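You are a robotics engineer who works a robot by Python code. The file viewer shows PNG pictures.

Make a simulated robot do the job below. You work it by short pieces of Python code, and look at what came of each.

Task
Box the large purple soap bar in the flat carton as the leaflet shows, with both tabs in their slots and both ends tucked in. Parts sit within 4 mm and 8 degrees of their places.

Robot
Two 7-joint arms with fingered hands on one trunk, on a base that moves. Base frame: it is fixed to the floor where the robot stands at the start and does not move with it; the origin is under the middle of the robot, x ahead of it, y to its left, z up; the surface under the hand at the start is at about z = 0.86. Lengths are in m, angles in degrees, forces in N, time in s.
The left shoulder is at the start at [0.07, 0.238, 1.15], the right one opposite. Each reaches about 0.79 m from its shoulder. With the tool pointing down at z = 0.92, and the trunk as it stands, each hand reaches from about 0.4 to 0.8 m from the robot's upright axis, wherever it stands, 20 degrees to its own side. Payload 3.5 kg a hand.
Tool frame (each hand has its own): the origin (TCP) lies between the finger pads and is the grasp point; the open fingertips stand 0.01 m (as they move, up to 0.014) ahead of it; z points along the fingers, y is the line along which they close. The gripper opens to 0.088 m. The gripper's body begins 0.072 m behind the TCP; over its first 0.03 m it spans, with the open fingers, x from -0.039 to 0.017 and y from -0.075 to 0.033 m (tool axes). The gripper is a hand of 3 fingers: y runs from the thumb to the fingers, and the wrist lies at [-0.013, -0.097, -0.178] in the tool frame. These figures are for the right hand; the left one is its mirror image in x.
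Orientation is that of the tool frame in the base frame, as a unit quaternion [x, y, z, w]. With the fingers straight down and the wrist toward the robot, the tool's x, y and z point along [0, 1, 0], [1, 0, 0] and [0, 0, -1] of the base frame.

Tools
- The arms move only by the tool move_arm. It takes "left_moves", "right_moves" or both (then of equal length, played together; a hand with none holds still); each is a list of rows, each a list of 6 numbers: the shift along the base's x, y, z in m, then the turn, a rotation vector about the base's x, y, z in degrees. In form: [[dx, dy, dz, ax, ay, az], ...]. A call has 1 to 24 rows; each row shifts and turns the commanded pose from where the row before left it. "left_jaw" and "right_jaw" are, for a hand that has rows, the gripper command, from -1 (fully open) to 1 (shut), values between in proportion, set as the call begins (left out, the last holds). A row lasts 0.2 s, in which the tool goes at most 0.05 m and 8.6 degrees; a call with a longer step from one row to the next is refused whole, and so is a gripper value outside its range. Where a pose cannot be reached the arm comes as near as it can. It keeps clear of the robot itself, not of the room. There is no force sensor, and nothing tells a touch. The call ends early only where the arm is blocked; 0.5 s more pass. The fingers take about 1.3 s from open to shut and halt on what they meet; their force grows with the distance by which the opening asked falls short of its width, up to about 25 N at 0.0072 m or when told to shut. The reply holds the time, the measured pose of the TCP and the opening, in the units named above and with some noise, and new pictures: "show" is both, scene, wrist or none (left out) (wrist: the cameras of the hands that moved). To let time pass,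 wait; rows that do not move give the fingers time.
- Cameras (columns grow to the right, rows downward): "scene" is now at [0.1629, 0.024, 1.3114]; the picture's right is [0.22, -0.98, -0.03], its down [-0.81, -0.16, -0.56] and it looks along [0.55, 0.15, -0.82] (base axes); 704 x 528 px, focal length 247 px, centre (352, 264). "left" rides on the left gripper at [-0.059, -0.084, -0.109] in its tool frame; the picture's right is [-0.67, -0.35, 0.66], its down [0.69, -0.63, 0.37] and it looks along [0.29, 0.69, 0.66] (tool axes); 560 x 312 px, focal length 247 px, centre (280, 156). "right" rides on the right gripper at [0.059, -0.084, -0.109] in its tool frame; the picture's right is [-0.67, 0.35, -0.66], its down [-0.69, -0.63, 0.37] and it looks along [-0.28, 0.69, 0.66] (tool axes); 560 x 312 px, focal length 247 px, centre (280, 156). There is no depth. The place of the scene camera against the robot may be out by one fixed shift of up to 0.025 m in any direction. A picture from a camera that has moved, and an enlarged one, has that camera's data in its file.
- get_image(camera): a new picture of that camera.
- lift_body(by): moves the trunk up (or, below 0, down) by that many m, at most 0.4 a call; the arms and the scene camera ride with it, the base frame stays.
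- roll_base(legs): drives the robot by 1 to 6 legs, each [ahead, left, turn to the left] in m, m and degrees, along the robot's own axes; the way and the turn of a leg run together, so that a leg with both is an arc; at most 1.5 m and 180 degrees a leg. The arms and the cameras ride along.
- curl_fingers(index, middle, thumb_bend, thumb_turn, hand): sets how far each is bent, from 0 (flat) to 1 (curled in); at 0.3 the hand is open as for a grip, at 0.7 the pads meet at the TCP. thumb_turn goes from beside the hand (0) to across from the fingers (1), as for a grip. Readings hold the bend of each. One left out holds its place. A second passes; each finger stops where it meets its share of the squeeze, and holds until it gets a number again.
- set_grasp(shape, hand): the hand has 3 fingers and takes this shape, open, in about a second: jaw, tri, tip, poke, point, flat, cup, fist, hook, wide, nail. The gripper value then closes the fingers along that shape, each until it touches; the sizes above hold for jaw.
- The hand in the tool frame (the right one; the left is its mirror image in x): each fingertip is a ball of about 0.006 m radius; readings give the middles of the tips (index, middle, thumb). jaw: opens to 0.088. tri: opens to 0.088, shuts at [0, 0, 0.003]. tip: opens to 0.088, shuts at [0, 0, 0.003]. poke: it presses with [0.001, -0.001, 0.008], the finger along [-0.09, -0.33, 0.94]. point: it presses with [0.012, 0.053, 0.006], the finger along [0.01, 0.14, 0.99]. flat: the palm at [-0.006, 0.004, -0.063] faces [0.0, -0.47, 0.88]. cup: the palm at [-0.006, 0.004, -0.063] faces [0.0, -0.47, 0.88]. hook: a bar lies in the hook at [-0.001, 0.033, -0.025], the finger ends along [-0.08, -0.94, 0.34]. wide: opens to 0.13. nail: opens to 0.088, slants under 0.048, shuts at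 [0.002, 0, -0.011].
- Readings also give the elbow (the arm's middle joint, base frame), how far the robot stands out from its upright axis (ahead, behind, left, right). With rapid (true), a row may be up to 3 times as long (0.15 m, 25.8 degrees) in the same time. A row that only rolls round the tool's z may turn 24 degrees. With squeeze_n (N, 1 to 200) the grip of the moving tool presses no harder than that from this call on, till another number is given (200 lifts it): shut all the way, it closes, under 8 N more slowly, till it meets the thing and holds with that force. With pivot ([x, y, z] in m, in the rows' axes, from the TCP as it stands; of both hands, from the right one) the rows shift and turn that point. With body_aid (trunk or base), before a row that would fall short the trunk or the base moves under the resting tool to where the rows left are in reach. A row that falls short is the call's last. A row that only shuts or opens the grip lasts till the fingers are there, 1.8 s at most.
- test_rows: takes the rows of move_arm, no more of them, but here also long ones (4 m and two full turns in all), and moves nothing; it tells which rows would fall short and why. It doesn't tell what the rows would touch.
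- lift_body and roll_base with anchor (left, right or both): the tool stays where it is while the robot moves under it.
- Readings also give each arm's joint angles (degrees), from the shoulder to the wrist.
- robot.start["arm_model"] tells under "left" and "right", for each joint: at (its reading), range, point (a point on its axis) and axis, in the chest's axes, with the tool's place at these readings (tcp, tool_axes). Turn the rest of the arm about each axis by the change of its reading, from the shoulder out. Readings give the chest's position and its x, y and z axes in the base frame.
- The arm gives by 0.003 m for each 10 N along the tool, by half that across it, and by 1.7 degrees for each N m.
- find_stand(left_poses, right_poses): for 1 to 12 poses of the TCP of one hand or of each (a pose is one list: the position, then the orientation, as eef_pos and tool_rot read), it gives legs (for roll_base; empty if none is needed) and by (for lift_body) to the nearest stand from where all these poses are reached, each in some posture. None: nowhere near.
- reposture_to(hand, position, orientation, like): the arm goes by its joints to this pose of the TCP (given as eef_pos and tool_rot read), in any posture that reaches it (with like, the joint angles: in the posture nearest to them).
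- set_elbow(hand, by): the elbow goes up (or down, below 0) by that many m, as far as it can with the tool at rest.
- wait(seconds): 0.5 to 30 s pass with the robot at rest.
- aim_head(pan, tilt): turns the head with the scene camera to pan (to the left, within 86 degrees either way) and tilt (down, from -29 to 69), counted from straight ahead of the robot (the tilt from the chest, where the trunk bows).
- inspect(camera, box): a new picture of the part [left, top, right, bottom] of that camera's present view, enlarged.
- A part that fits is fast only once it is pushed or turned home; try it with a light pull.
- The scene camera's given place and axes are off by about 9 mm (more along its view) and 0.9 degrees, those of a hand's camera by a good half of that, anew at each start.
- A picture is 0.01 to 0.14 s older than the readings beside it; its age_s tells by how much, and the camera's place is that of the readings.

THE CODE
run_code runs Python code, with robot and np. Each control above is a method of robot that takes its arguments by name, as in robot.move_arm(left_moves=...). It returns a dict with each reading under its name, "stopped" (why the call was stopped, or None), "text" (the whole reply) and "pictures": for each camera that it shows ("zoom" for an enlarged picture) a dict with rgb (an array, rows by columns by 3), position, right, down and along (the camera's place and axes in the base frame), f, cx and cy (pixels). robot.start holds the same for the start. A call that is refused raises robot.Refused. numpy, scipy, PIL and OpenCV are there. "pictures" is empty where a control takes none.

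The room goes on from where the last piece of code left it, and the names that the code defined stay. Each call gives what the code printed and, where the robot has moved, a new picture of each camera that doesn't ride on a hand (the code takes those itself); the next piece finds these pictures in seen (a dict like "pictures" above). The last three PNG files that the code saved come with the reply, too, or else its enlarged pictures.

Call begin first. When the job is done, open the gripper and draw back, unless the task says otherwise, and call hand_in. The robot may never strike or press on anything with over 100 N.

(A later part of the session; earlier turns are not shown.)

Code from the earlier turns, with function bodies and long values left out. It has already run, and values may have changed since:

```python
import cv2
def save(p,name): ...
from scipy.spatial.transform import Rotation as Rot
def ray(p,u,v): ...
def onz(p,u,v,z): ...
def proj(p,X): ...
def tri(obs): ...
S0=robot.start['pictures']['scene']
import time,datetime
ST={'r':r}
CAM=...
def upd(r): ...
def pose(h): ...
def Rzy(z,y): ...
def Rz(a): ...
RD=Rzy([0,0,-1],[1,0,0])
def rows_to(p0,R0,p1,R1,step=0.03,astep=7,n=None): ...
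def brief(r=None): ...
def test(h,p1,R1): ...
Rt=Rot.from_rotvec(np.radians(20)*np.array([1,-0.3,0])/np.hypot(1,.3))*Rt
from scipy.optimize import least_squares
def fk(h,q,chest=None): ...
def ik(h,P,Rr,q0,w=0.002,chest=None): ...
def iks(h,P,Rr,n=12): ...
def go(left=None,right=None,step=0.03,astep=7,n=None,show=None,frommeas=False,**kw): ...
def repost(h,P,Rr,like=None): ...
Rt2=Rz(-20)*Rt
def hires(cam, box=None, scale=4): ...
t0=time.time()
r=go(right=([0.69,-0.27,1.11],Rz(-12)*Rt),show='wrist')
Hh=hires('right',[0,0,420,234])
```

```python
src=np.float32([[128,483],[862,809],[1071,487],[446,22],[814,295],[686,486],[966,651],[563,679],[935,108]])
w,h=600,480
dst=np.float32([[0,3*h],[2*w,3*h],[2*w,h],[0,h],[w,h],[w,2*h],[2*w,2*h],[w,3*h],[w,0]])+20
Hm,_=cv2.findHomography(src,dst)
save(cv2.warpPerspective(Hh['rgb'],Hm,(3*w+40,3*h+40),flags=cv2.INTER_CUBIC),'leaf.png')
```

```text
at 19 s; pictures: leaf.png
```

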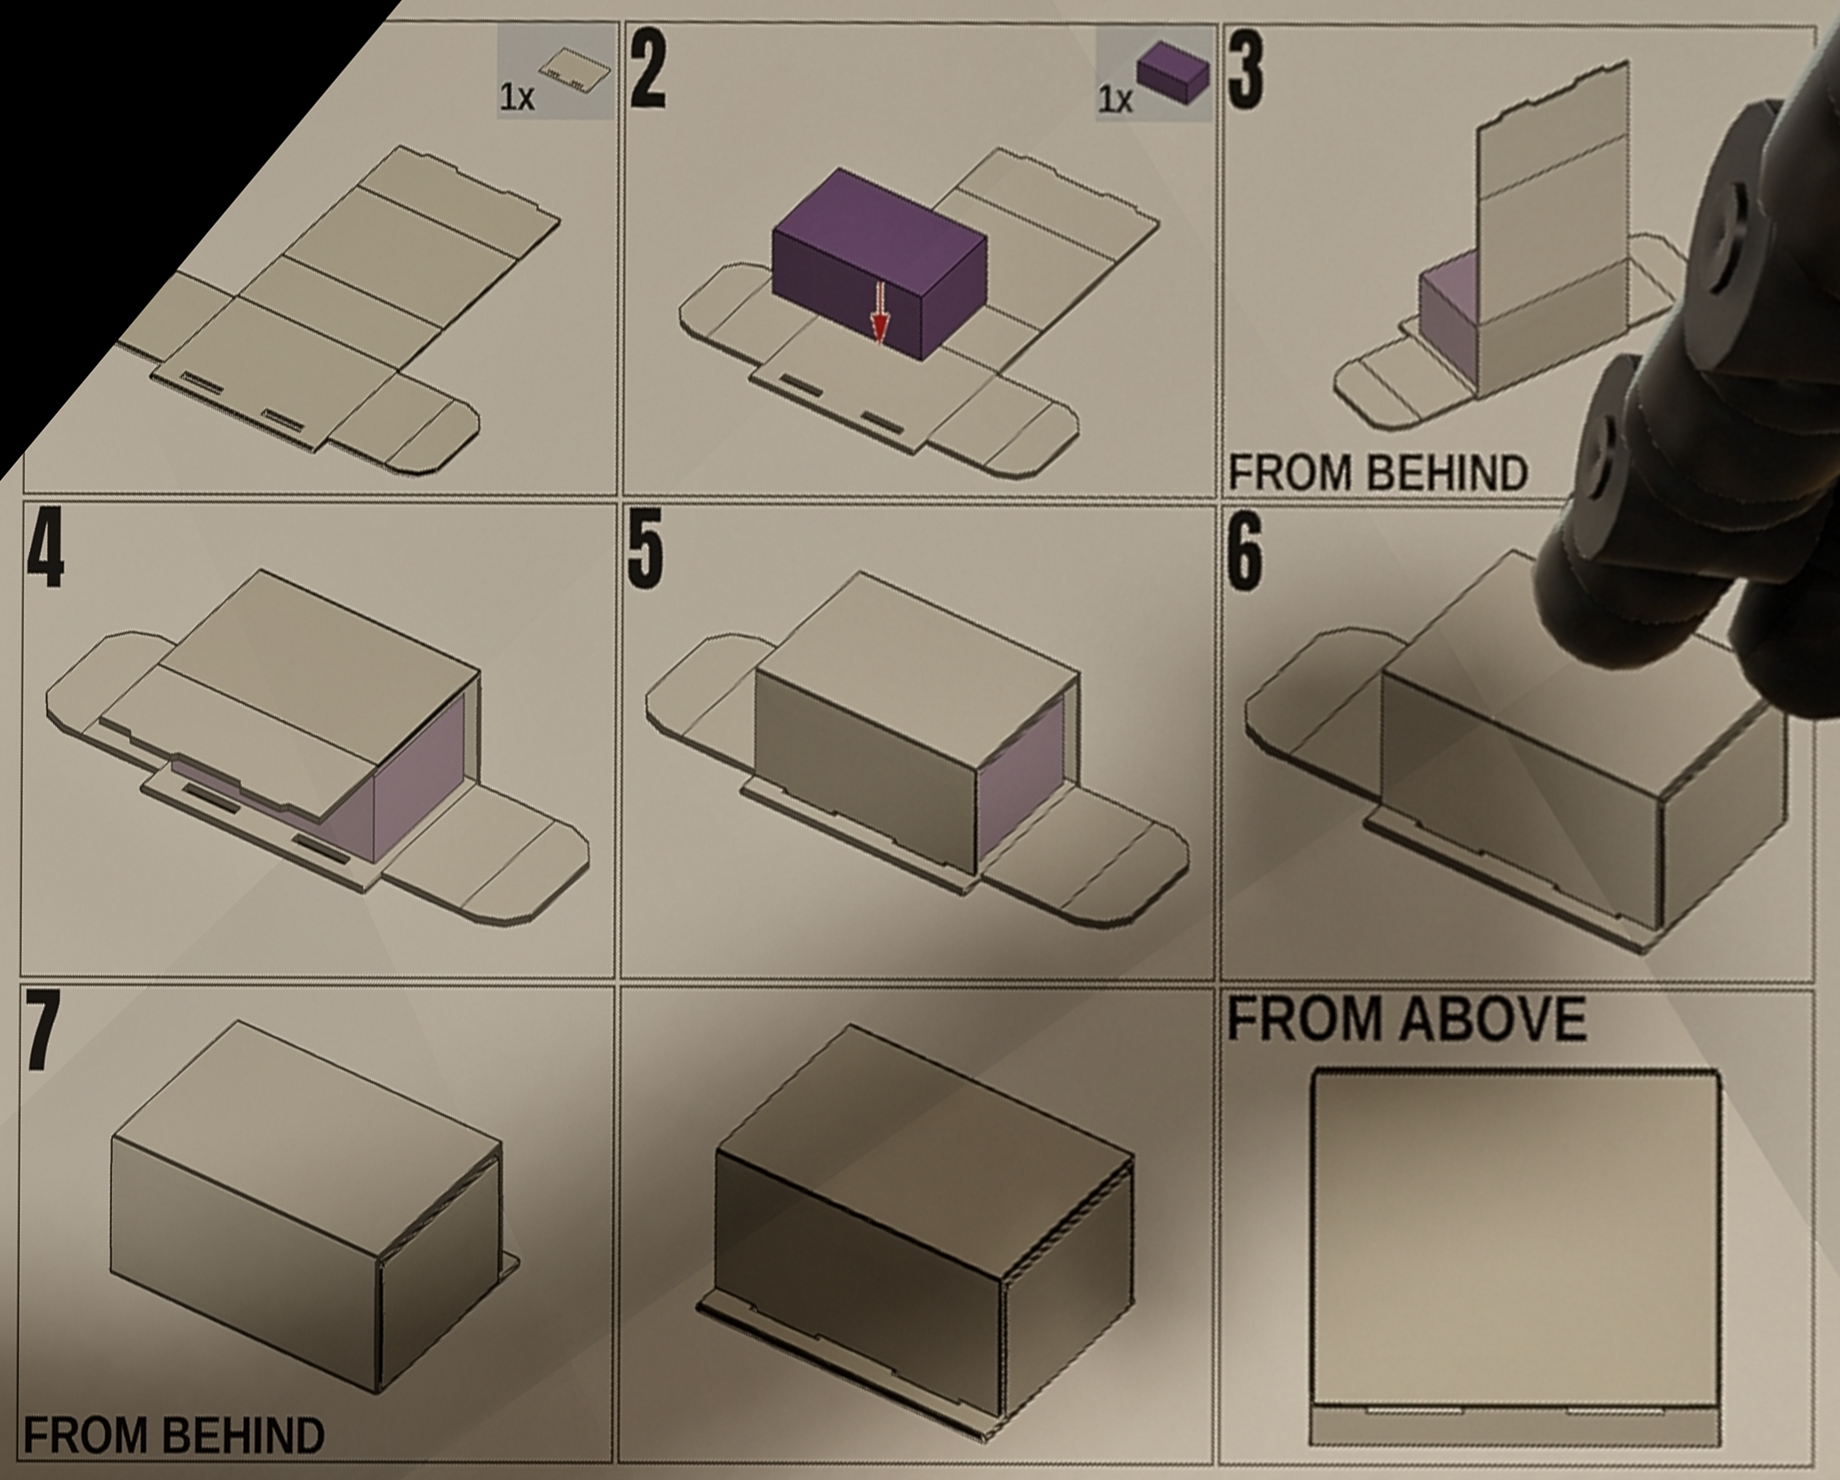

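```python
go(right=([0.5,-0.33,1.12],Rz(45)*RD));brief()
r=upd(robot.aim_head(pan=80,tilt=60));save(r['pictures']['scene'],'a.png');SA=r['pictures']['scene']
r=upd(robot.aim_head(pan=35,tilt=60));SB=r['pictures']['scene']
```

```text
right err mm [ 0.8 -2.7 -2.3] deg 0.3
left [0.4835 0.3126 1.1048] z [-0.  0. -1.] y [ 1.  0. -0.] w 0.0877 q [58.1, 83.8, -21.0, 117.9, 109.4, -105.4, 79.6]
right [ 0.5008 -0.3327  1.1177] z [ 0. -0. -1.] y [0.71 0.7  0.  ] w 0.0873 q [68.7, 90.6, -38.5, 98.2, -92.8, 84.4, 138.8]
t 20.7 stopped None
at 24 s; pictures: scene, a.png
```

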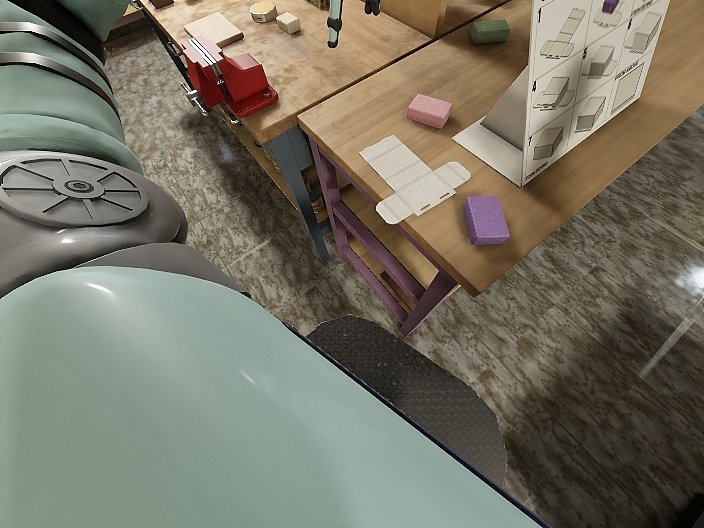

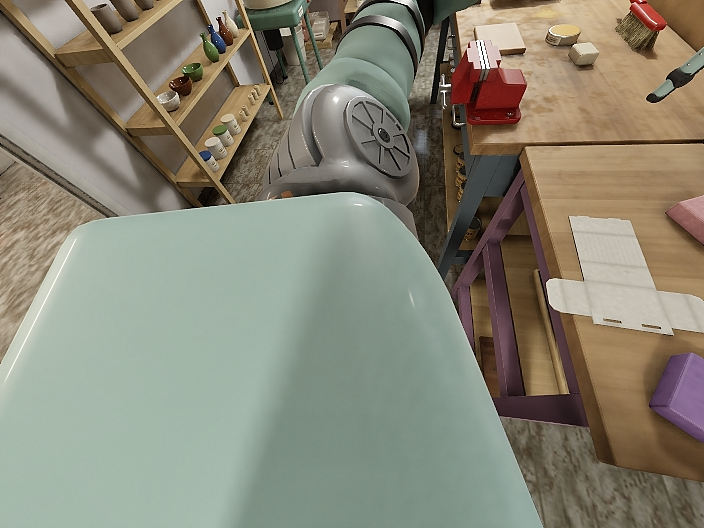

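```python
for k,(u,v,z) in dict(shelf=(232,203,0),shelf2=(283,116,0),bleg=(440,280,0),bcorner=(471,157,0.87),tcorner=(524,148,0.885),tcorner2=(607,463,0.885),vise=(440,88,0.9),wall=(110,215,0)).items(): print(k,onz(SA,u,v,z))
for k,(u,v,z) in dict(base=(350,316,0.25),base2=(470,385,0.25),tleg=(405,335,0),tc=(475,293,0.885),tc2=(298,117,0.885)).items(): print(k,onz(SB,u,v,z))
print(ST['r']['stands out'])
```

```text
shelf [-0.7958  1.5829  0.    ]
shelf2 [-0.3513  2.593   0.    ]
bleg [0.4801 0.6002 0.    ]
bcorner [0.3864 0.5473 0.87  ]
tcorner [0.4931 0.5204 0.885 ]
tcorner2 [ 0.3113 -0.0283  0.885 ]
vise [0.3974 0.8075 0.9   ]
wall [-1.861   1.7792 -0.    ]
base [0.2487 0.2477 0.25  ]
base2 [ 0.2881 -0.268   0.25  ]
tleg [0.3542 0.0103 0.    ]
tc [ 0.3226 -0.0245  0.885 ]
tc2 [0.5117 0.5235 0.885 ]
[0.558, 0.25, 0.581, 0.576]
at 24 s; pictures: none, as the robot has not moved
```

```python
upd(robot.aim_head(pan=0,tilt=45))
r=upd(robot.roll_base(legs=[[-0.015,0.30,0],[0,0,-18.3]]));print(r['text'])
CMD={h:pose(h) for h in ('left','right')}
```

```text
t: 28.6
left_eef_pos: [0.5393, 0.4415, 1.1056]
left_tool_rot: [0.807, 0.591, -0.001, -0.001]
left_width: 0.0877
left_shape: jaw
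left_bend: [0.3, 0.3, 0.3, 0.97]
left_fingertips: [[-0.005, 0.0487, 0.0017], [0.0098, 0.05, 0.0033], [0.0003, -0.0498, 0.001]]
left_joint angles: [58.1, 83.8, -20.9, 118.0, 109.5, -105.4, 79.6]
left_elbow: [0.3268, 0.7163, 1.1746]
right_eef_pos: [0.3597, -0.177, 1.1166]
right_tool_rot: [0.522, 0.853, 0.0, 0.001]
right_width: 0.0873
right_shape: jaw
right_bend: [0.3, 0.3, 0.3, 0.97]
right_fingertips: [[0.0053, 0.049, 0.0029], [-0.0092, 0.0501, 0.0029], [-0.0001, -0.0497, 0.0004]]
right_joint angles: [68.7, 90.6, -38.5, 98.2, -92.7, 84.5, 138.8]
right_elbow: [0.0057, -0.2544, 1.2081]
trunk travel left (down, up): [-0.227, 0.228]
robot x, y, heading: [-0.0169, 0.2922, -17.4]
stands out: [0.558, 0.259, 0.582, 0.575]
chest position: [-0.0021, 0.2885, 1.1485]
chest axes: [[0.9434, -0.3004, -0.1407], [0.3033, 0.9529, -0.0007], [0.1343, -0.042, 0.9901]]
head pan, tilt: [0.0, 45.0]
at 29 s; pictures: scene
```

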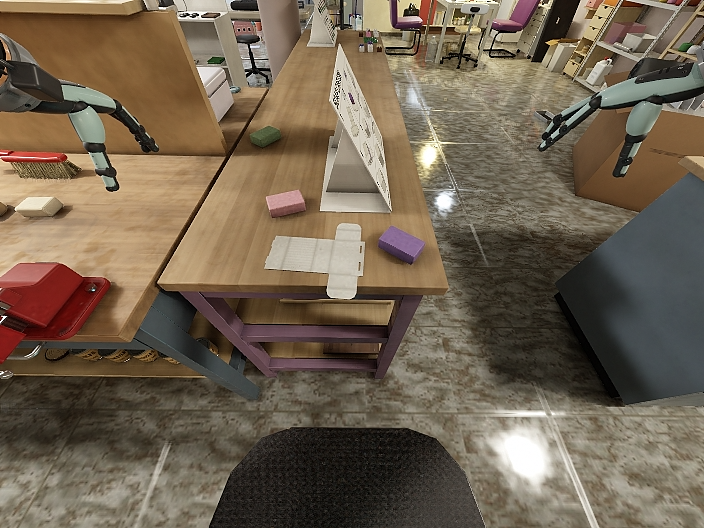

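```python
WR=Rz(-18.3);WO=np.array([0.46,0.16,0.0])
def toW(p): return WR.inv().apply(np.array(p,float)-WO)
def toB(p): return WR.apply(np.array(p,float))+WO
def picW(p):
    q=dict(p);q['position']=toW(p['position'])
    for k in('right','down','along'): q[k]=WR.inv().apply(np.array(p[k],float))
    return q
def poseB(h):
    r=ST['r']; return np.array(r[h+'_eef_pos']),Rot.from_quat(r[h+'_tool_rot'])
def pose(h):
    p,Rr=poseB(h);return toW(p),WR.inv()*Rr
def rowsB(rows): return [list(map(float,np.r_[WR.apply(r[:3]),WR.apply(r[3:])])) for r in rows]
def tips(h):
    p,Rr=pose(h);return p+Rr.apply(np.array(ST['r'][h+'_fingertips']))
def brief():
    r=ST['r']
    for h in ('left','right'):
        p,Rr=pose(h);Rr=Rr.as_matrix()
        print(h,p,'z',Rr[:,2].round(2),'y',Rr[:,1].round(2),'w',r[h+'_width'],'q',np.round(r[h+'_joint angles']).astype(int).tolist())
    print('t',r['t'],'stopped',r['stopped'])
def path(left=None,right=None,show=None,quiet=False,**kw):
    # lists of (pos,Rot) waypoints in W, one row each
    T={h:t for h,t in (('left',left),('right',right)) if t is not None}
    rows={}
    for h,wp in T.items():
        p0,R0=CMD[h];rows[h]=[]
        for p1,R1 in wp:
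            rows[h]+=rows_to(p0,R0,p1,R1,n=1);p0,R0=np.array(p1,float),R1
    n=len(next(iter(rows.values())))
    for i in range(0,n,24):
        a={h+'_moves':rowsB(rows[h][i:i+24]) for h in T}
        r=upd(robot.move_arm(**a,**kw))
        if r['stopped']:
            print('STOPPED',r['stopped']);print(r['text'][:600])
            for h in T: CMD[h]=pose(h)
            return r
    for h in T:
        CMD[h]=(np.array(T[h][-1][0],float),T[h][-1][1])
        e=pose(h)[0]-CMD[h][0];ea=np.degrees((pose(h)[1]*CMD[h][1].inv()).magnitude())
        if (np.linalg.norm(e)>0.002 or ea>1.5) and not quiet: print(h,'err mm',(e*1000).round(1),'deg',round(ea,1))
    return r
def interp(p0,R0,p1,R1,n):
    rv=(R1*R0.inv()).as_rotvec()
    return [(p0+(np.array(p1)-p0)*(i/n),Rot.from_rotvec(rv*i/n)*R0) for i in range(1,n+1)]
def go(left=None,right=None,step=0.03,astep=7,n=None,**kw):
    T={h:t for h,t in (('left',left),('right',right)) if t is not None}
    T={h:(np.array(t[0],float) if t[0] is not None else CMD[h][0],t[1] if t[1] is not None else CMD[h][1]) for h,t in T.items()}
    if n is None: n=max(len(rows_to(*CMD[h],*T[h],step=step,astep=astep)) for h in T)
    return path(**{h:interp(*CMD[h],*T[h],n) for h in T},**kw)
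def test(h,p1,R1):
    p0,R0=CMD[h]
    rows=rows_to(p0,R0,p1,R1,step=0.05,astep=12)
    if len(rows)>24: rows=rows_to(p0,R0,p1,R1,n=24)
    return robot.test_rows(**{h+'_moves':rowsB(rows)})['text']
def repost(h,P,Rr,like=None):
    a=dict(hand=h,position=list(map(float,toB(P))),orientation=list(map(float,(WR*Rr).as_quat())))
    if like is not None: a['like']=list(map(float,like))
    r=upd(robot.reposture_to(**a));CMD[h]=(np.array(P,float),Rr)
    return r
def iksW(h,P,Rr,n=10):
    for m,q,el in iks(h,toB(P),WR*Rr,n)[:5]: print(round(m),q,toW(el).round(2))
CMD={h:pose(h) for h in ('left','right')};brief()
S=picW(seen['scene'])
for k,(u,v) in dict(tabfarL=(276,236),tabnearL=(265,268),ledgefar=(364,243),ledgenear=(363,276),earfar=(348,224),earnear=(342,299),lf1=(321,210),lf2=(392,212),cL=(159,284),cR=(448,288),pink=(286,205),soap=(401,248)).items(): print(k,onz(S,u,v,0.885))
print(tri([(S,339,44),(picW(S0),357,86)]))
print(toW(ST['r']['chest position']))
```

```text
left [-0.0131  0.2922  1.1056] z [-0. -0. -1.] y [ 1.    0.01 -0.  ] w 0.0877 q [58, 84, -21, 118, 110, -105, 80]
right [ 0.0106 -0.3514  1.1166] z [ 0. -0. -1.] y [0.7  0.71 0.  ] w 0.0873 q [69, 91, -38, 98, -93, 84, 139]
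t 28.6 stopped None
tabfarL [0.0809 0.1634 0.885 ]
tabnearL [-0.0137  0.1686  0.885 ]
ledgefar [ 0.061  -0.0466  0.885 ]
ledgenear [-0.0321 -0.0428  0.885 ]
earfar [ 0.1238 -0.0079  0.885 ]
earnear [-0.0874 -0.0004  0.885 ]
lf1 [0.1751 0.0639 0.885 ]
lf2 [ 0.1696 -0.1213  0.885 ]
cL [-0.0569  0.3779  0.885 ]
cR [-0.0596 -0.2157  0.885 ]
pink [0.1939 0.1588 0.885 ]
soap [ 0.0467 -0.1314  0.885 ]
(array([ 0.1032, -0.0123,  1.2   ]), [array([ 9.1081, 28.3822]), array([ -6.2221, -29.847 ])])
[-0.4791 -0.0231  1.1485]
at 29 s; pictures: none, as the robot has not moved
```

```python
def viewpose(h,T,Rr,dist,px=None):
    c=CAM[h];px=px or ((150,135) if h=='right' else (410,135))
    d=c['a']+c['r']*(px[0]-280)/247+c['d']*(px[1]-156)/247;d/=np.linalg.norm(d)
    return np.array(T)-Rr.apply(c['p']+d*dist),Rr
def Ry(a): return Rot.from_euler('y',a,degrees=True)
def Rx(a): return Rot.from_euler('x',a,degrees=True)
def HR(yaw=0,pitch=0,roll=0):
    # fingers down; pitch>0 tips the fingers forward (hand flatter), roll about the hand's heading
    return Rz(yaw)*Ry(-pitch)*Rx(roll)*RD
TC=[0.02,0.03,0.885]
VR=[viewpose('right',TC,HR(*a),d) for a,d in [((30,0,0),0.27),((60,0,0),0.24),((90,0,0),0.26),((90,20,0),0.28),((45,25,0),0.30),((40,0,25),0.26),((60,-10,-20),0.26)]]
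VL=[viewpose('left',TC,HR(-a[0],a[1],-a[2]),d) for a,d in [((15,0,0),0.27),((50,0,0),0.24),((85,0,0),0.26),((80,20,0),0.28),((35,25,0),0.30),((30,0,25),0.26),((50,-10,-20),0.26)]]
for h,V in (('right',VR),('left',VL)):
    q=ST['r'][h+'_joint angles']
    for P,Rr in V:
        q,e,ea,el=ik(h,toB(P),WR*Rr,q);print(h,P,q.round(0),round(e,4),toW(el).round(2))
```

```text
right [ 0.0224 -0.0729  1.0087] [  65.   34.  -32.  106. -164.  113.  172.] 0.0062 [-0.16 -0.36  1.04]
right [ 0.0779 -0.0433  0.9828] [  68.   26.  -30.   83. -148.   99.  140.] 0.0 [-0.15 -0.31  1.04]
right [ 0.1091 -0.0144  1.0001] [  84.   18.  -31.   48. -133.  104.   95.] 0.0 [-0.12 -0.25  1.11]
right [ 0.1115 -0.0663  0.9907] [  70.   23.  -17.   55. -122.  102.   87.] 0.0 [-0.14 -0.3   1.05]
right [ 0.0005 -0.1221  0.9934] [  33.   21.   -4.  124. -164.   96.  146.] 0.0 [-0.27 -0.35  0.9 ]
right [ 0.0692 -0.0977  0.9516] [  54.   20.   -7.   83. -157.  109.  146.] 0.0 [-0.19 -0.31  0.97]
right [ 0.0486 -0.0092  1.0292] [  81.   25.  -44.   91. -164.  112.  144.] 0.0 [-0.12 -0.28  1.1 ]
left [-0.005   0.1278  1.0089] [  63.   56.  -38.  122.   90. -107.   86.] 0.0 [-0.21  0.41  1.09]
left [0.0626 0.111  0.983 ] [ 60.  43. -28.  95.  97. -96.  26.] 0.0 [-0.19  0.36  1.04]
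left [0.1027 0.0819 1.0003] [  74.   29.  -24.   62.  117. -113.  -13.] 0.0 [-0.14  0.28  1.08]
left [0.0909 0.1405 0.9909] [  58.   34.   -8.   71.  123. -106.  -22.] 0.0 [-0.19  0.33  1.02]
left [-0.0273  0.1744  0.9936] [  25.   22.   11.  132.   81. -104.   25.] 0.0 [-0.32  0.32  0.89]
left [0.0451 0.1626 0.9528] [  44.   28.    2.   94.   99. -115.   42.] 0.0 [-0.23  0.33  0.95]
left [0.0395 0.0724 1.0287] [  65.   25.  -23.  103.   92. -137.   46.] 0.0 [-0.16  0.28  1.03]
at 29 s; pictures: none, as the robot has not moved
```

```python
print(ik('right',toB([0.0,-0.36,1.12]),WR*HR(30),[58,84,-21,118,110,-105,50]))
r=repost('right',[0.0,-0.36,1.12],HR(30),[58,84,-21,118,110,-105,50]);brief()
q=ST['r']['right_joint angles']
for P,Rr in VR:
    q,e,ea,el=ik('right',toB(P),WR*Rr,q);print(P,q.round(0),round(e,4),toW(el).round(2))
```

```text
(array([  51.2278,   81.2161,   -9.9561,  103.5692,  123.3514, -100.61  ,   35.1907]), np.float64(2.9815197767659278e-06), np.float64(0.001407505629447301), array([ 0.0115, -0.2557,  1.1507]))
left [-0.0137  0.2922  1.1061] z [-0. -0. -1.] y [ 1.    0.01 -0.  ] w 0.0877 q [58, 84, -21, 118, 110, -106, 80]
right [ 0.0004 -0.3601  1.1195] z [-0.01 -0.   -1.  ] y [ 0.87  0.5  -0.01] w 0.0877 q [53, 87, -16, 105, 125, -94, 33]
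t 32.6 stopped None
[ 0.0224 -0.0729  1.0087] [  71.   42.  -43.  109.   87. -103.   73.] 0.0 [-0.15 -0.38  1.08]
[ 0.0779 -0.0433  0.9828] [ 70.  30. -36.  84.  95. -93.  21.] 0.0 [-0.14 -0.33  1.05]
[ 0.1091 -0.0144  1.0001] [  83.   17.  -28.   48.  111. -106.  -18.] 0.0 [-0.12 -0.25  1.1 ]
[ 0.1115 -0.0663  0.9907] [  70.   23.  -16.   56.  120. -103.  -29.] 0.0 [-0.14 -0.3   1.04]
[ 0.0005 -0.1221  0.9934] [  33.   14.   -0.  125.   75. -103.   22.] 0.0 [-0.27 -0.32  0.89]
[ 0.0692 -0.0977  0.9516] [  53.   16.   -3.   84.   92. -114.   37.] 0.0 [-0.19 -0.3   0.96]
[ 0.0486 -0.0092  1.0292] [  72.   10.  -25.   91.   82. -132.   35.] 0.0 [-0.14 -0.23  1.03]
at 33 s; pictures: scene
```

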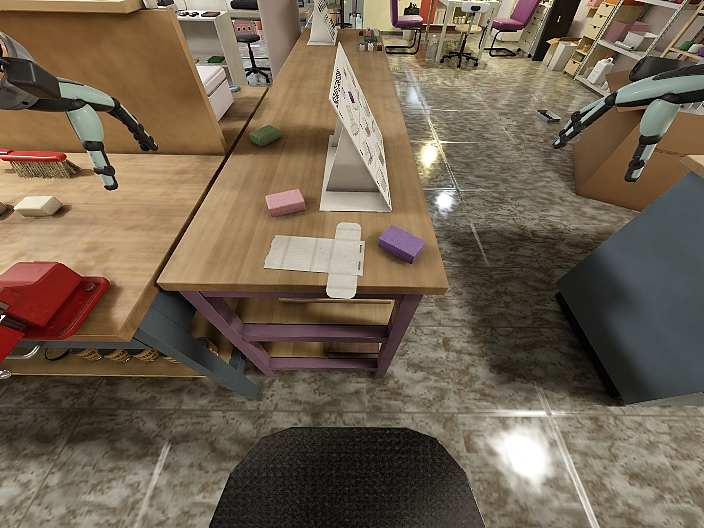

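```python
def snap(h,scale=3,box=None):
    box=box or ([0,0,372,312] if h=='right' else [188,0,560,312])
    P=picW(hires(h,box,scale))
    r=robot.get_image(camera=h)
    if h+'_eef_pos' in r: upd(r)
    P['tool']=pose(h);P['h']=h
    return P
views=[]
for P,Rr in VR[:2]:
    go(right=(P,Rr));upd(robot.wait(seconds=0.5));views.append(snap('right'))
    save(views[-1],f'v{len(views)}.png')
brief()
print(robot.get_image(camera='right').keys())
```

```text
left [-0.0134  0.2927  1.1052] z [-0. -0. -1.] y [ 1.    0.01 -0.  ] w 0.0877 q [58, 84, -20, 118, 110, -106, 80]
right [ 0.0777 -0.0426  0.9831] z [-0. -0. -1.] y [ 0.5   0.87 -0.  ] w 0.0877 q [73, 34, -43, 85, 97, -87, 21]
t 38.4 stopped None
dict_keys(['stopped', 'text', 'taken', 'pictures'])
at 38 s; pictures: scene, v1.png, v2.png
```

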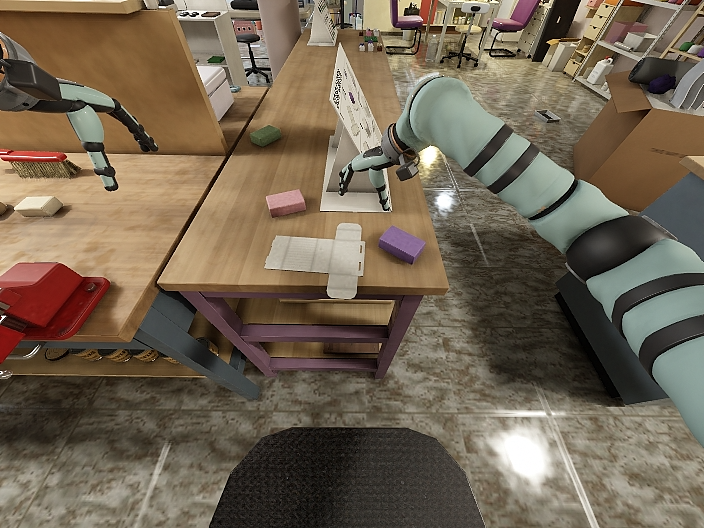

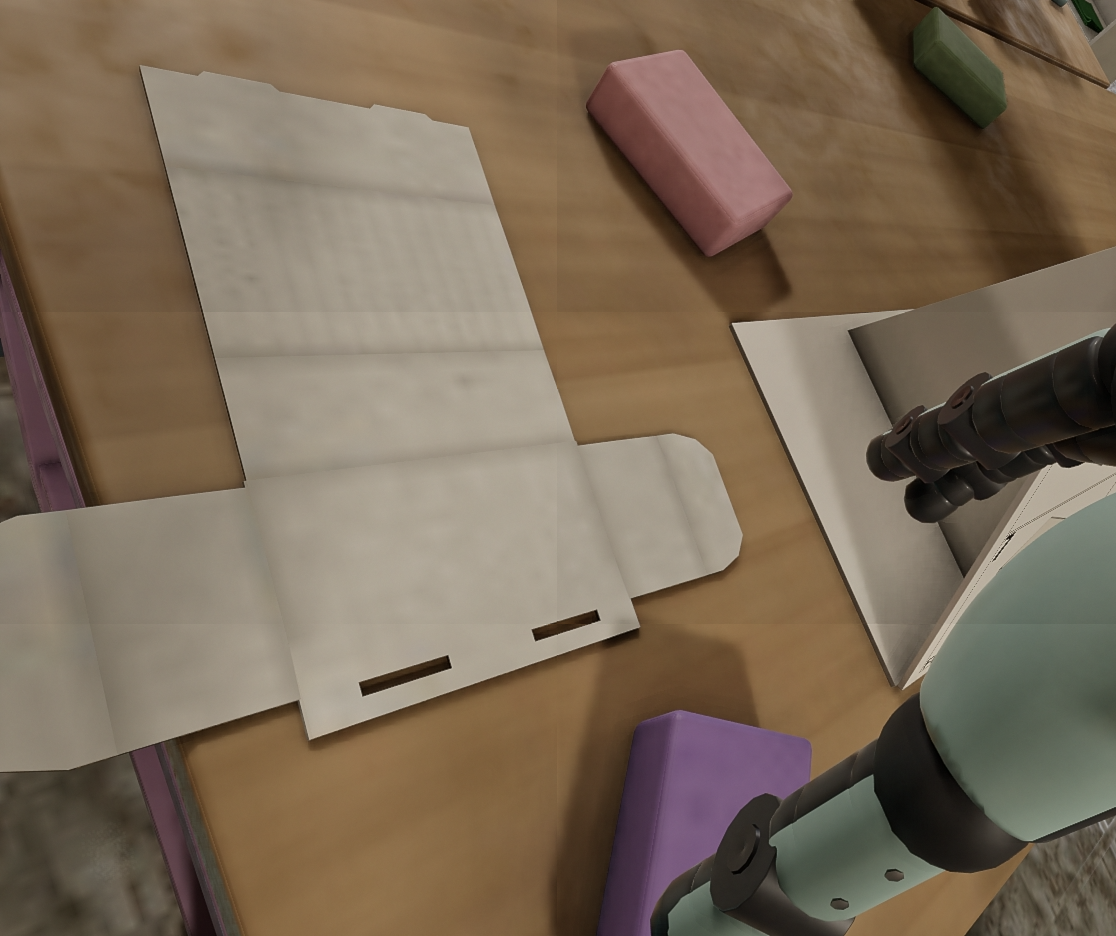

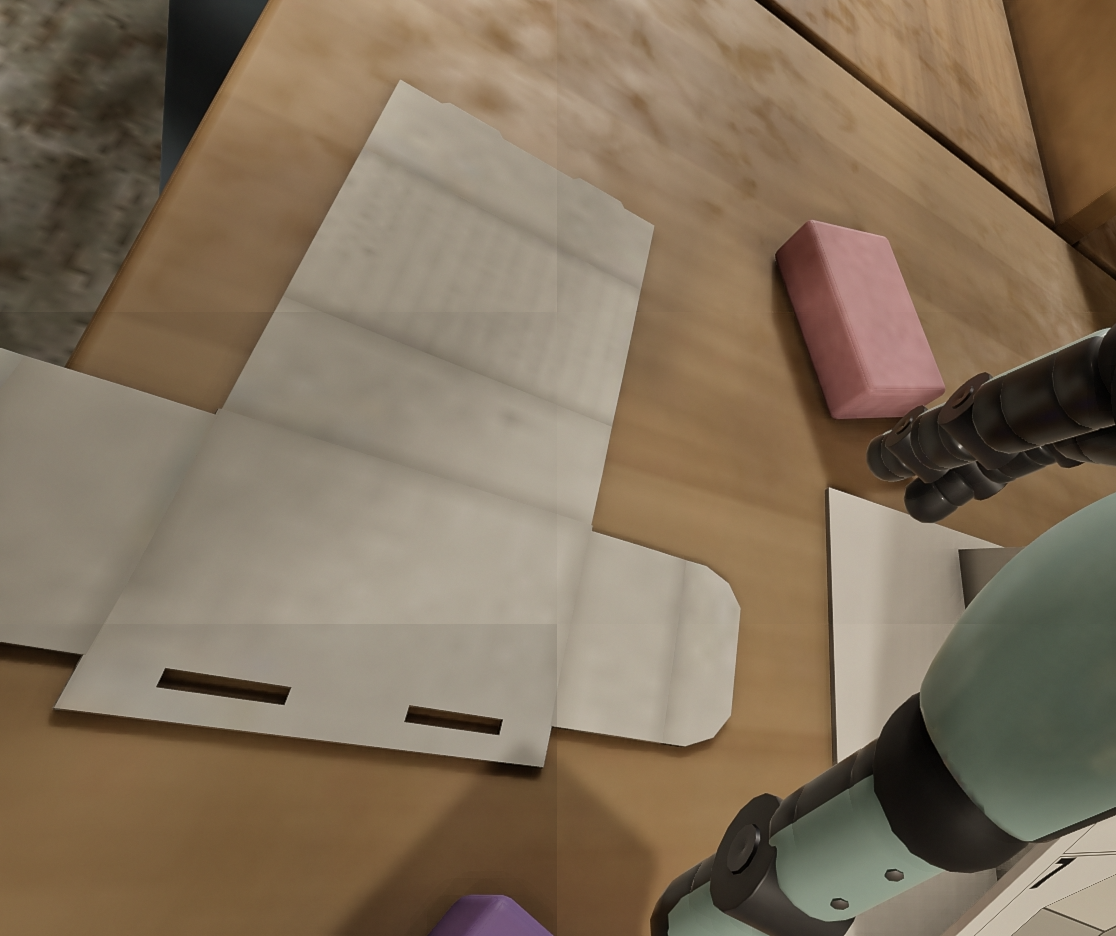

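```python
for P,Rr in VR[2:]:
    P=P.copy();P[0]=min(P[0],0.095)
    go(right=(P,Rr));upd(robot.wait(seconds=0.5));views.append(snap('right'))
    save(views[-1],f'v{len(views)}.png')
go(right=([0.0,-0.25,1.05],HR(45)))
for P,Rr in VL:
    P=P.copy();P[0]=min(P[0],0.095)
    go(left=(P,Rr));upd(robot.wait(seconds=0.5));views.append(snap('left'))
    save(views[-1],f'v{len(views)}.png')
go(left=([0.0,0.3,1.05],HR(-45)))
brief()
def sheet(ims,cols,s=0.5):
    ims=[cv2.resize(np.asarray(i['rgb'] if isinstance(i,dict) else i),None,fx=s,fy=s,interpolation=cv2.INTER_AREA) for i in ims]
    H=max(i.shape[0] for i in ims);W=max(i.shape[1] for i in ims)
    out=np.zeros((H*((len(ims)+cols-1)//cols),W*cols,3),np.uint8)
    for k,i in enumerate(ims): out[k//cols*H:k//cols*H+i.shape[0],k%cols*W:k%cols*W+i.shape[1]]=i
    return out
import os,glob
for f in glob.glob('v*.png'): os.remove(f)
save(sheet(views[2:],4,0.4),'sheet.png')
```

```text
right err mm [-2.7 -0.3 -0. ] deg 0.2
right err mm [-1.9 -1.2 -0.9] deg 0.1
left err mm [-0.5 -1.7  1.3] deg 0.1
left err mm [-2.2 -2.1  1.3] deg 0.2
left err mm [-1.5  0.1  1.7] deg 0.4
left err mm [-0.7 -1.3  2.5] deg 0.1
left err mm [-5.2 -0.8  0.7] deg 0.2
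left [-0.0052  0.2992  1.0507] z [-0.  0. -1.] y [ 0.71 -0.71 -0.  ] w 0.0878 q [43, 72, -6, 104, 122, -100, 18]
right [-0.0013 -0.2505  1.0484] z [ 0. -0. -1.] y [0.71 0.71 0.  ] w 0.0877 q [54, 70, -21, 113, 114, -93, 32]
t 69.7 stopped None
at 70 s; pictures: scene, sheet.png
```

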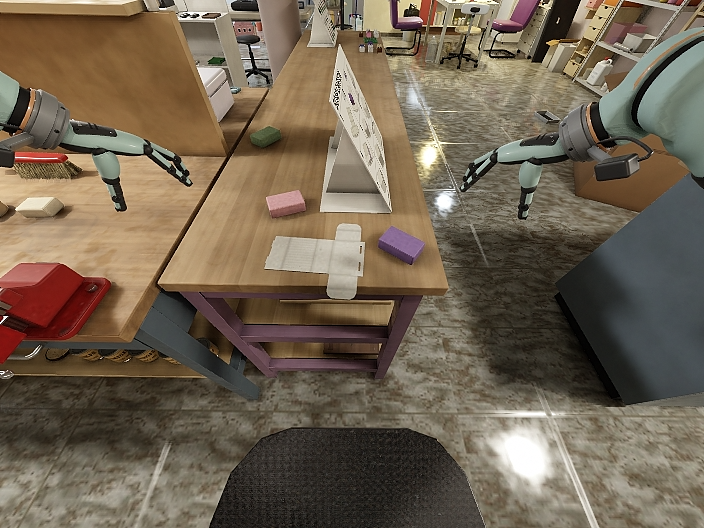

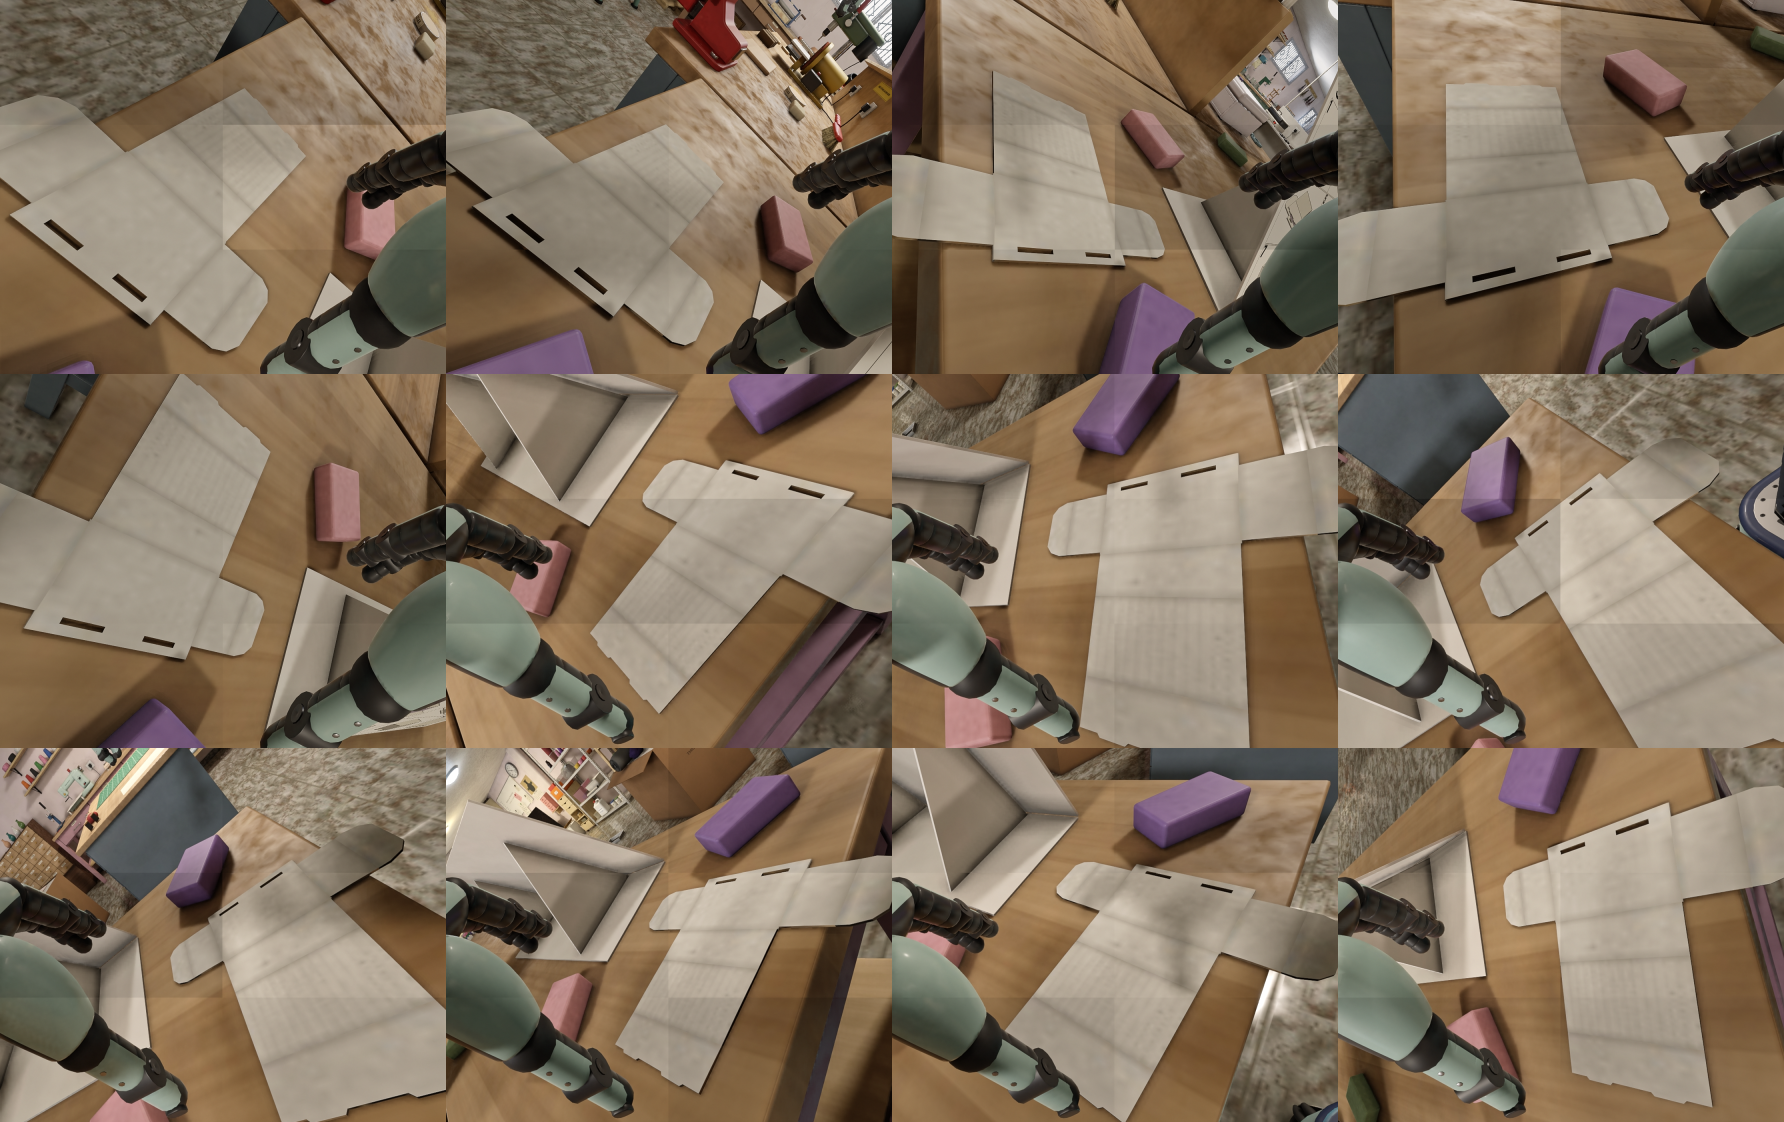

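```python
from scipy.ndimage import map_coordinates,gaussian_filter
p1=dict(A=(140,66),B=(468,127),C=(310,740),D=(639,628),E=(298,700),F=(631,598),G=(246,487),H=(578,445),I=(673,433),J=(724,570))
p2=dict(A=(400,80),B=(654,226),C=(54,708),D=(543,767),E=(83,654),F=(552,726),G=(216,414),H=(593,530),I=(707,566),J=(685,746))
X0={}
for k in p1:
    X0[k],e=tri([(views[0],*p1[k]),(views[1],*p2[k])]);print(k,X0[k],np.round(e,1).ravel())
# manual picks from the sheet (col,row in the 0.4 sheet)
sh={2:dict(A=(245,88),B=(305,155),C=(10,214),D=(150,324),G=(125,151),H=(226,244)),
3:dict(A=(667,124),B=(722,184),C=(472,206),D=(612,317),G=(574,163),H=(664,250)),
4:dict(A=(994,71),B=(1085,114),C=(993,260),D=(1124,265),G=(994,173),H=(1109,204)),
5:dict(A=(1446,84),B=(1556,88),C=(1446,298),D=(1611,258),G=(1446,203),H=(1588,183)),
6:dict(B=(270,452),C=(23,629),D=(187,659),G=(90,520),H=(219,578)),
7:dict(A=(659,711),B=(591,634),C=(854,493),D=(729,461),G=(783,575),H=(675,521)),
8:dict(C=(1238,453),D=(1108,485),G=(1242,541),H=(1100,553)),
9:dict(C=(1599,474),D=(1516,539),G=(1653,522),H=(1546,592)),
10:dict(C=(291,861),D=(209,919),G=(331,897),H=(221,960)),
11:dict(A=(698,1091),B=(616,1046),C=(810,859),D=(709,880),G=(779,927),H=(684,928)),
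12:dict(C=(1255,890),D=(1138,865),G=(1221,953),H=(1115,907)),
13:dict(A=(1712,1106),B=(1572,1073),C=(1668,802),D=(1548,846),G=(1683,899),H=(1556,922))}
obs={0:{k:np.array(p1[k],float) for k in 'ABCDGH'},1:{k:np.array(p2[k],float) for k in 'ABCDGH'}}
for i,d in sh.items():
    k=i-2;obs[i]={n:(np.array(v)-[k%4*446,k//4*374]+0.5)*2.5-0.5 for n,v in d.items()}
def camfix(P,c):
    # c: shift(3, tool axes), turn(3, tool axes, rad)
    Rt=P['tool'][1];Q=dict(P);Q['position']=np.array(P['position'])+Rt.apply(c[:3])
    dR=Rot.from_rotvec(Rt.apply(c[3:6]))
    for k in('right','down','along'): Q[k]=dR.apply(P[k])
    return Q
def ba(obs,names,Xi):
    def f(x):
        cs={'right':x[:6],'left':x[6:12]};X=x[12:].reshape(-1,3);res=[]
        for i,o in obs.items():
            Q=camfix(views[i],cs[views[i]['h']])
            for n,uv in o.items(): res+=list(proj(Q,X[names.index(n)])-uv)
        return np.r_[res,x[:3]/0.005,x[6:9]/0.005,x[3:6]/0.01,x[9:12]/0.01]
    s=least_squares(f,np.r_[np.zeros(12),np.array([Xi[n] for n in names]).ravel()],loss='soft_l1',f_scale=2,x_scale=0.01)
    return {'right':s.x[:6],'left':s.x[6:12]},dict(zip(names,s.x[12:].reshape(-1,3))),s.fun
CF,X1,res=ba(obs,list('ABCDGH'),X0);print(CF,X1,np.std(res[:-12]))
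```

```text
A [-0.0168  0.1781  0.8503] [ 1.1 -1.9 -1.6  1.1]
B [0.0895 0.1714 0.8503] [ 1.1 -1.6 -1.6  1. ]
C [-0.0346 -0.052   0.8505] [ 0.1 -1.1 -1.1  1.2]
D [ 0.0762 -0.0598  0.847 ] [ 0.2 -1.8 -1.5  2.1]
E [-0.0339 -0.0399  0.8494] [ 0.2 -1.3 -1.3  1.4]
F [ 0.0763 -0.0479  0.8496] [ 0.2 -1.2 -0.9  1.3]
G [-0.0285  0.0262  0.8502] [ 0.5 -1.4 -1.3  1.1]
H [0.0805 0.0189 0.8498] [ 0.7 -1.9 -1.8  1.7]
I [0.1283 0.0158 0.8488] [ 0.8 -1.8 -1.7  1.5]
J [ 0.1227 -0.0515  0.851 ] [ 0.3 -1.5 -1.2  1.6]
{'right': array([-0.0023,  0.0054,  0.0022, -0.0034,  0.017 , -0.0082]), 'left': array([ 0.0001, -0.0046, -0.0086, -0.0055, -0.0011,  0.0061])} {'A': array([-0.0165,  0.1722,  0.8626]), 'B': array([0.0854, 0.1679, 0.8599]), 'C': array([-0.0322, -0.0479,  0.8613]), 'D': array([ 0.0713, -0.0544,  0.8606]), 'G': array([-0.0272,  0.0276,  0.861 ]), 'H': array([0.0764, 0.0198, 0.8613])} 4.724105464824369
at 70 s; pictures: none, as the robot has not moved
```

```python
def chan(P):
    if 'ch' not in P:
        a=P['rgb'].astype(float);P['ch']=gaussian_filter(np.log(a[...,2]+10),0.8)
    return P['ch']
def fit_edge(P,a,b,inside,w=10,t0=0.08,t1=0.92,n=25):
    ch=chan(P);a=np.array(a);b=np.array(b);d=(b-a)/np.linalg.norm(b-a);nn=np.array([-d[1],d[0]])
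    if (np.array(inside)-a)@nn<0: nn=-nn
    s=np.arange(-w,w+.01,.25);pts=[]
    for t in np.linspace(t0,t1,n):
        c=a+(b-a)*t
        if not(w<c[0]<ch.shape[1]-w and w<c[1]<ch.shape[0]-w): continue
        q=c+s[:,None]*nn;v=np.exp(map_coordinates(ch,[q[:,1],q[:,0]],order=1));g=np.gradient(v);k=np.argmax(g)
        if g[k]>1.0: pts.append(q[k])
    if len(pts)<6: return None
    vx,vy,x0,y0=cv2.fitLine(np.float32(pts),cv2.DIST_HUBER,0,0.01,0.01).ravel()
    l=np.array([-vy,vx,vy*x0-vx*y0]);r=np.abs(np.c_[pts,np.ones(len(pts))]@l)
    return l if np.median(r)<0.7 else None
def isect(l,m):
    if l is None or m is None: return None
    x=np.cross(l,m);return x[:2]/x[2]
Q0=camfix(views[0],CF['right'])
M={k:onz(Q0,*p1[k],0.861) for k in p1}
M['K']=onz(Q0,60,511,0.861);M['L']=onz(Q0,118,754,0.861);M['in']=onz(Q0,430,580,0.861);M['in2']=onz(Q0,340,270,0.861)
obs2={}
for i,o in obs.items():
    P=views[i];Hm,_=cv2.findHomography(np.float32([M[n][:2] for n in o]),np.float32(list(o.values())))
    U={n:cv2.perspectiveTransform(np.float32([[m[:2]]]),Hm)[0,0].astype(float) for n,m in M.items()}
    e=lambda a,b,**k: fit_edge(P,U[a],U[b],U['in'],**k)
    near=e('A','G',n=40);far=e('B','H',n=40);front=e('C','D');gk=e('G','K');hi=e('H','I');el=e('E','L');fj=e('F','J')
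    ab1=e('A','B',t0=0.02,t1=0.12,n=12);ab2=e('A','B',t0=0.88,t1=0.98,n=12);ec=e('E','C',t0=.2,t1=.8,w=7);fd=e('F','D',t0=.2,t1=.8,w=7)
    c=dict(A=isect(near,ab1),B=isect(far,ab2),C=isect(front,ec),D=isect(front,fd),E=isect(el,ec),F=isect(fj,fd),G=isect(near,gk),H=isect(far,hi))
    obs2[i]={n:v for n,v in c.items() if v is not None and np.linalg.norm(v-U[n])<12}
    print(i,{n:round(float(np.linalg.norm(v-U[n])),1) for n,v in obs2[i].items()})
CF,X1,res=ba(obs2,list('ABCDEFGH'),M);print(CF);print(np.std(res[:-12]))
for k in X1: print(k,X1[k])
for i,o in obs2.items():
    Q=camfix(views[i],CF[views[i]['h']]);print(i,np.round([proj(Q,X1[n])-v for n,v in o.items()],1).tolist())
```

```text
0 {'A': 1.8, 'B': 0.2, 'C': 1.3, 'D': 1.8, 'E': 1.5, 'F': 1.0, 'G': 2.1, 'H': 1.9}
1 {'A': 0.8, 'B': 1.0, 'C': 1.0, 'D': 0.7, 'E': 1.9, 'F': 3.2, 'G': 2.3, 'H': 3.5}
2 {'A': 0.7, 'B': 0.3, 'C': 1.2, 'D': 0.7, 'E': 2.3, 'F': 4.9, 'G': 3.3, 'H': 4.6}
3 {'A': 3.4, 'B': 8.9, 'C': 2.6, 'D': 6.3, 'E': 1.0, 'F': 5.2, 'G': 1.6, 'H': 9.2}
4 {'A': 4.2, 'B': 2.1, 'C': 1.4, 'D': 2.5, 'E': 1.7, 'F': 1.5, 'G': 1.4, 'H': 1.5}
5 {'A': 3.4, 'B': 2.5, 'C': 3.5, 'D': 1.7, 'E': 1.2, 'F': 1.8, 'G': 1.8, 'H': 3.7}
6 {'B': 2.3, 'C': 3.8, 'D': 3.4, 'E': 2.7, 'F': 5.6, 'G': 5.2, 'H': 5.0}
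7 {'A': 5.7, 'B': 2.9, 'C': 3.2, 'D': 5.3, 'E': 4.4, 'F': 2.4, 'G': 4.3, 'H': 2.1}
8 {'C': 2.0, 'D': 2.7, 'E': 2.5, 'F': 2.9, 'G': 5.8, 'H': 2.8}
9 {'C': 3.7, 'D': 5.7, 'E': 2.4, 'F': 5.1, 'G': 5.3, 'H': 4.8}
10 {'E': 2.5, 'F': 4.0, 'G': 7.0, 'H': 6.2}
11 {'A': 4.2, 'C': 3.5, 'D': 6.4, 'E': 2.3, 'F': 4.9, 'G': 1.6, 'H': 4.4}
12 {'C': 2.3, 'D': 5.8, 'E': 3.3, 'F': 7.4}
13 {'A': 2.3, 'C': 1.9, 'D': 4.1, 'E': 3.2, 'F': 1.1, 'G': 4.5, 'H': 1.3}
{'right': array([-0.0008,  0.0059,  0.0039, -0.0037,  0.0145, -0.0024]), 'left': array([ 0.0013, -0.004 , -0.0042, -0.0083, -0.0038,  0.0139])}
2.53788857507127
A [-0.0159  0.1722  0.8618]
B [0.0845 0.1646 0.8623]
C [-0.0325 -0.0468  0.8614]
D [ 0.0702 -0.0543  0.8618]
E [-0.0317 -0.0355  0.8609]
F [ 0.0709 -0.043   0.8615]
G [-0.0262  0.0272  0.8607]
H [0.0749 0.0198 0.8612]
0 [[2.1, 2.0], [0.8, 0.9], [1.8, -0.2], [1.5, 0.6], [1.0, 0.2], [0.5, 0.4], [1.5, 0.4], [0.7, 0.1]]
1 [[0.0, 0.4], [-0.1, 0.4], [-2.1, 1.1], [-1.0, 2.1], [-1.8, 1.0], [-1.3, 1.4], [-0.3, 1.0], [-0.3, 1.0]]
2 [[-2.5, -0.6], [-3.0, -1.2], [-2.5, -1.5], [-4.4, -2.3], [-2.3, -1.3], [-3.6, -2.0], [-1.7, -0.1], [-2.8, -0.9]]
3 [[0.2, 0.6], [-0.3, 0.0], [0.6, 2.9], [0.6, 1.1], [0.8, 3.1], [0.5, 1.5], [0.4, 3.1], [0.2, 2.2]]
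4 [[-2.8, -1.7], [-1.6, -2.2], [-5.3, -0.6], [-1.6, -1.0], [-6.2, 0.0], [-1.5, -0.8], [-5.0, -0.6], [-2.2, -1.3]]
5 [[6.6, -0.5], [3.3, -1.8], [8.5, -5.1], [3.4, -2.7], [8.8, -4.3], [3.5, -2.7], [8.6, -2.1], [4.3, -1.9]]
6 [[-0.3, 2.0], [1.6, 0.7], [0.9, 0.9], [1.4, 0.1], [0.3, 0.8], [1.5, 0.2], [0.7, 0.7]]
7 [[-2.9, -0.5], [-1.3, 1.1], [-7.5, 2.0], [-4.0, 2.8], [-6.8, 2.8], [-3.8, 3.1], [-6.3, 3.2], [-3.2, 3.1]]
8 [[0.4, -1.1], [0.9, -0.1], [-0.3, -0.3], [0.9, 0.1], [0.2, -0.8], [1.1, -0.4]]
9 [[0.4, -2.4], [0.6, -2.2], [0.8, -2.0], [0.5, -2.2], [1.2, -2.5], [0.4, -2.5]]
10 [[-2.6, -1.3], [-2.0, -0.6], [-2.3, -1.8], [-3.7, -0.1]]
11 [[0.5, -2.4], [2.8, -4.9], [1.2, -2.2], [3.3, -3.7], [1.6, -1.9], [3.0, -1.6], [1.6, -0.4]]
12 [[-0.0, -0.2], [-0.9, 0.4], [0.2, -0.5], [-1.3, 0.5]]
13 [[4.4, 5.7], [0.6, 3.0], [-0.0, 3.1], [1.2, 3.8], [-0.3, 3.4], [2.5, 4.5], [0.8, 4.1]]
at 70 s; pictures: none, as the robot has not moved
```

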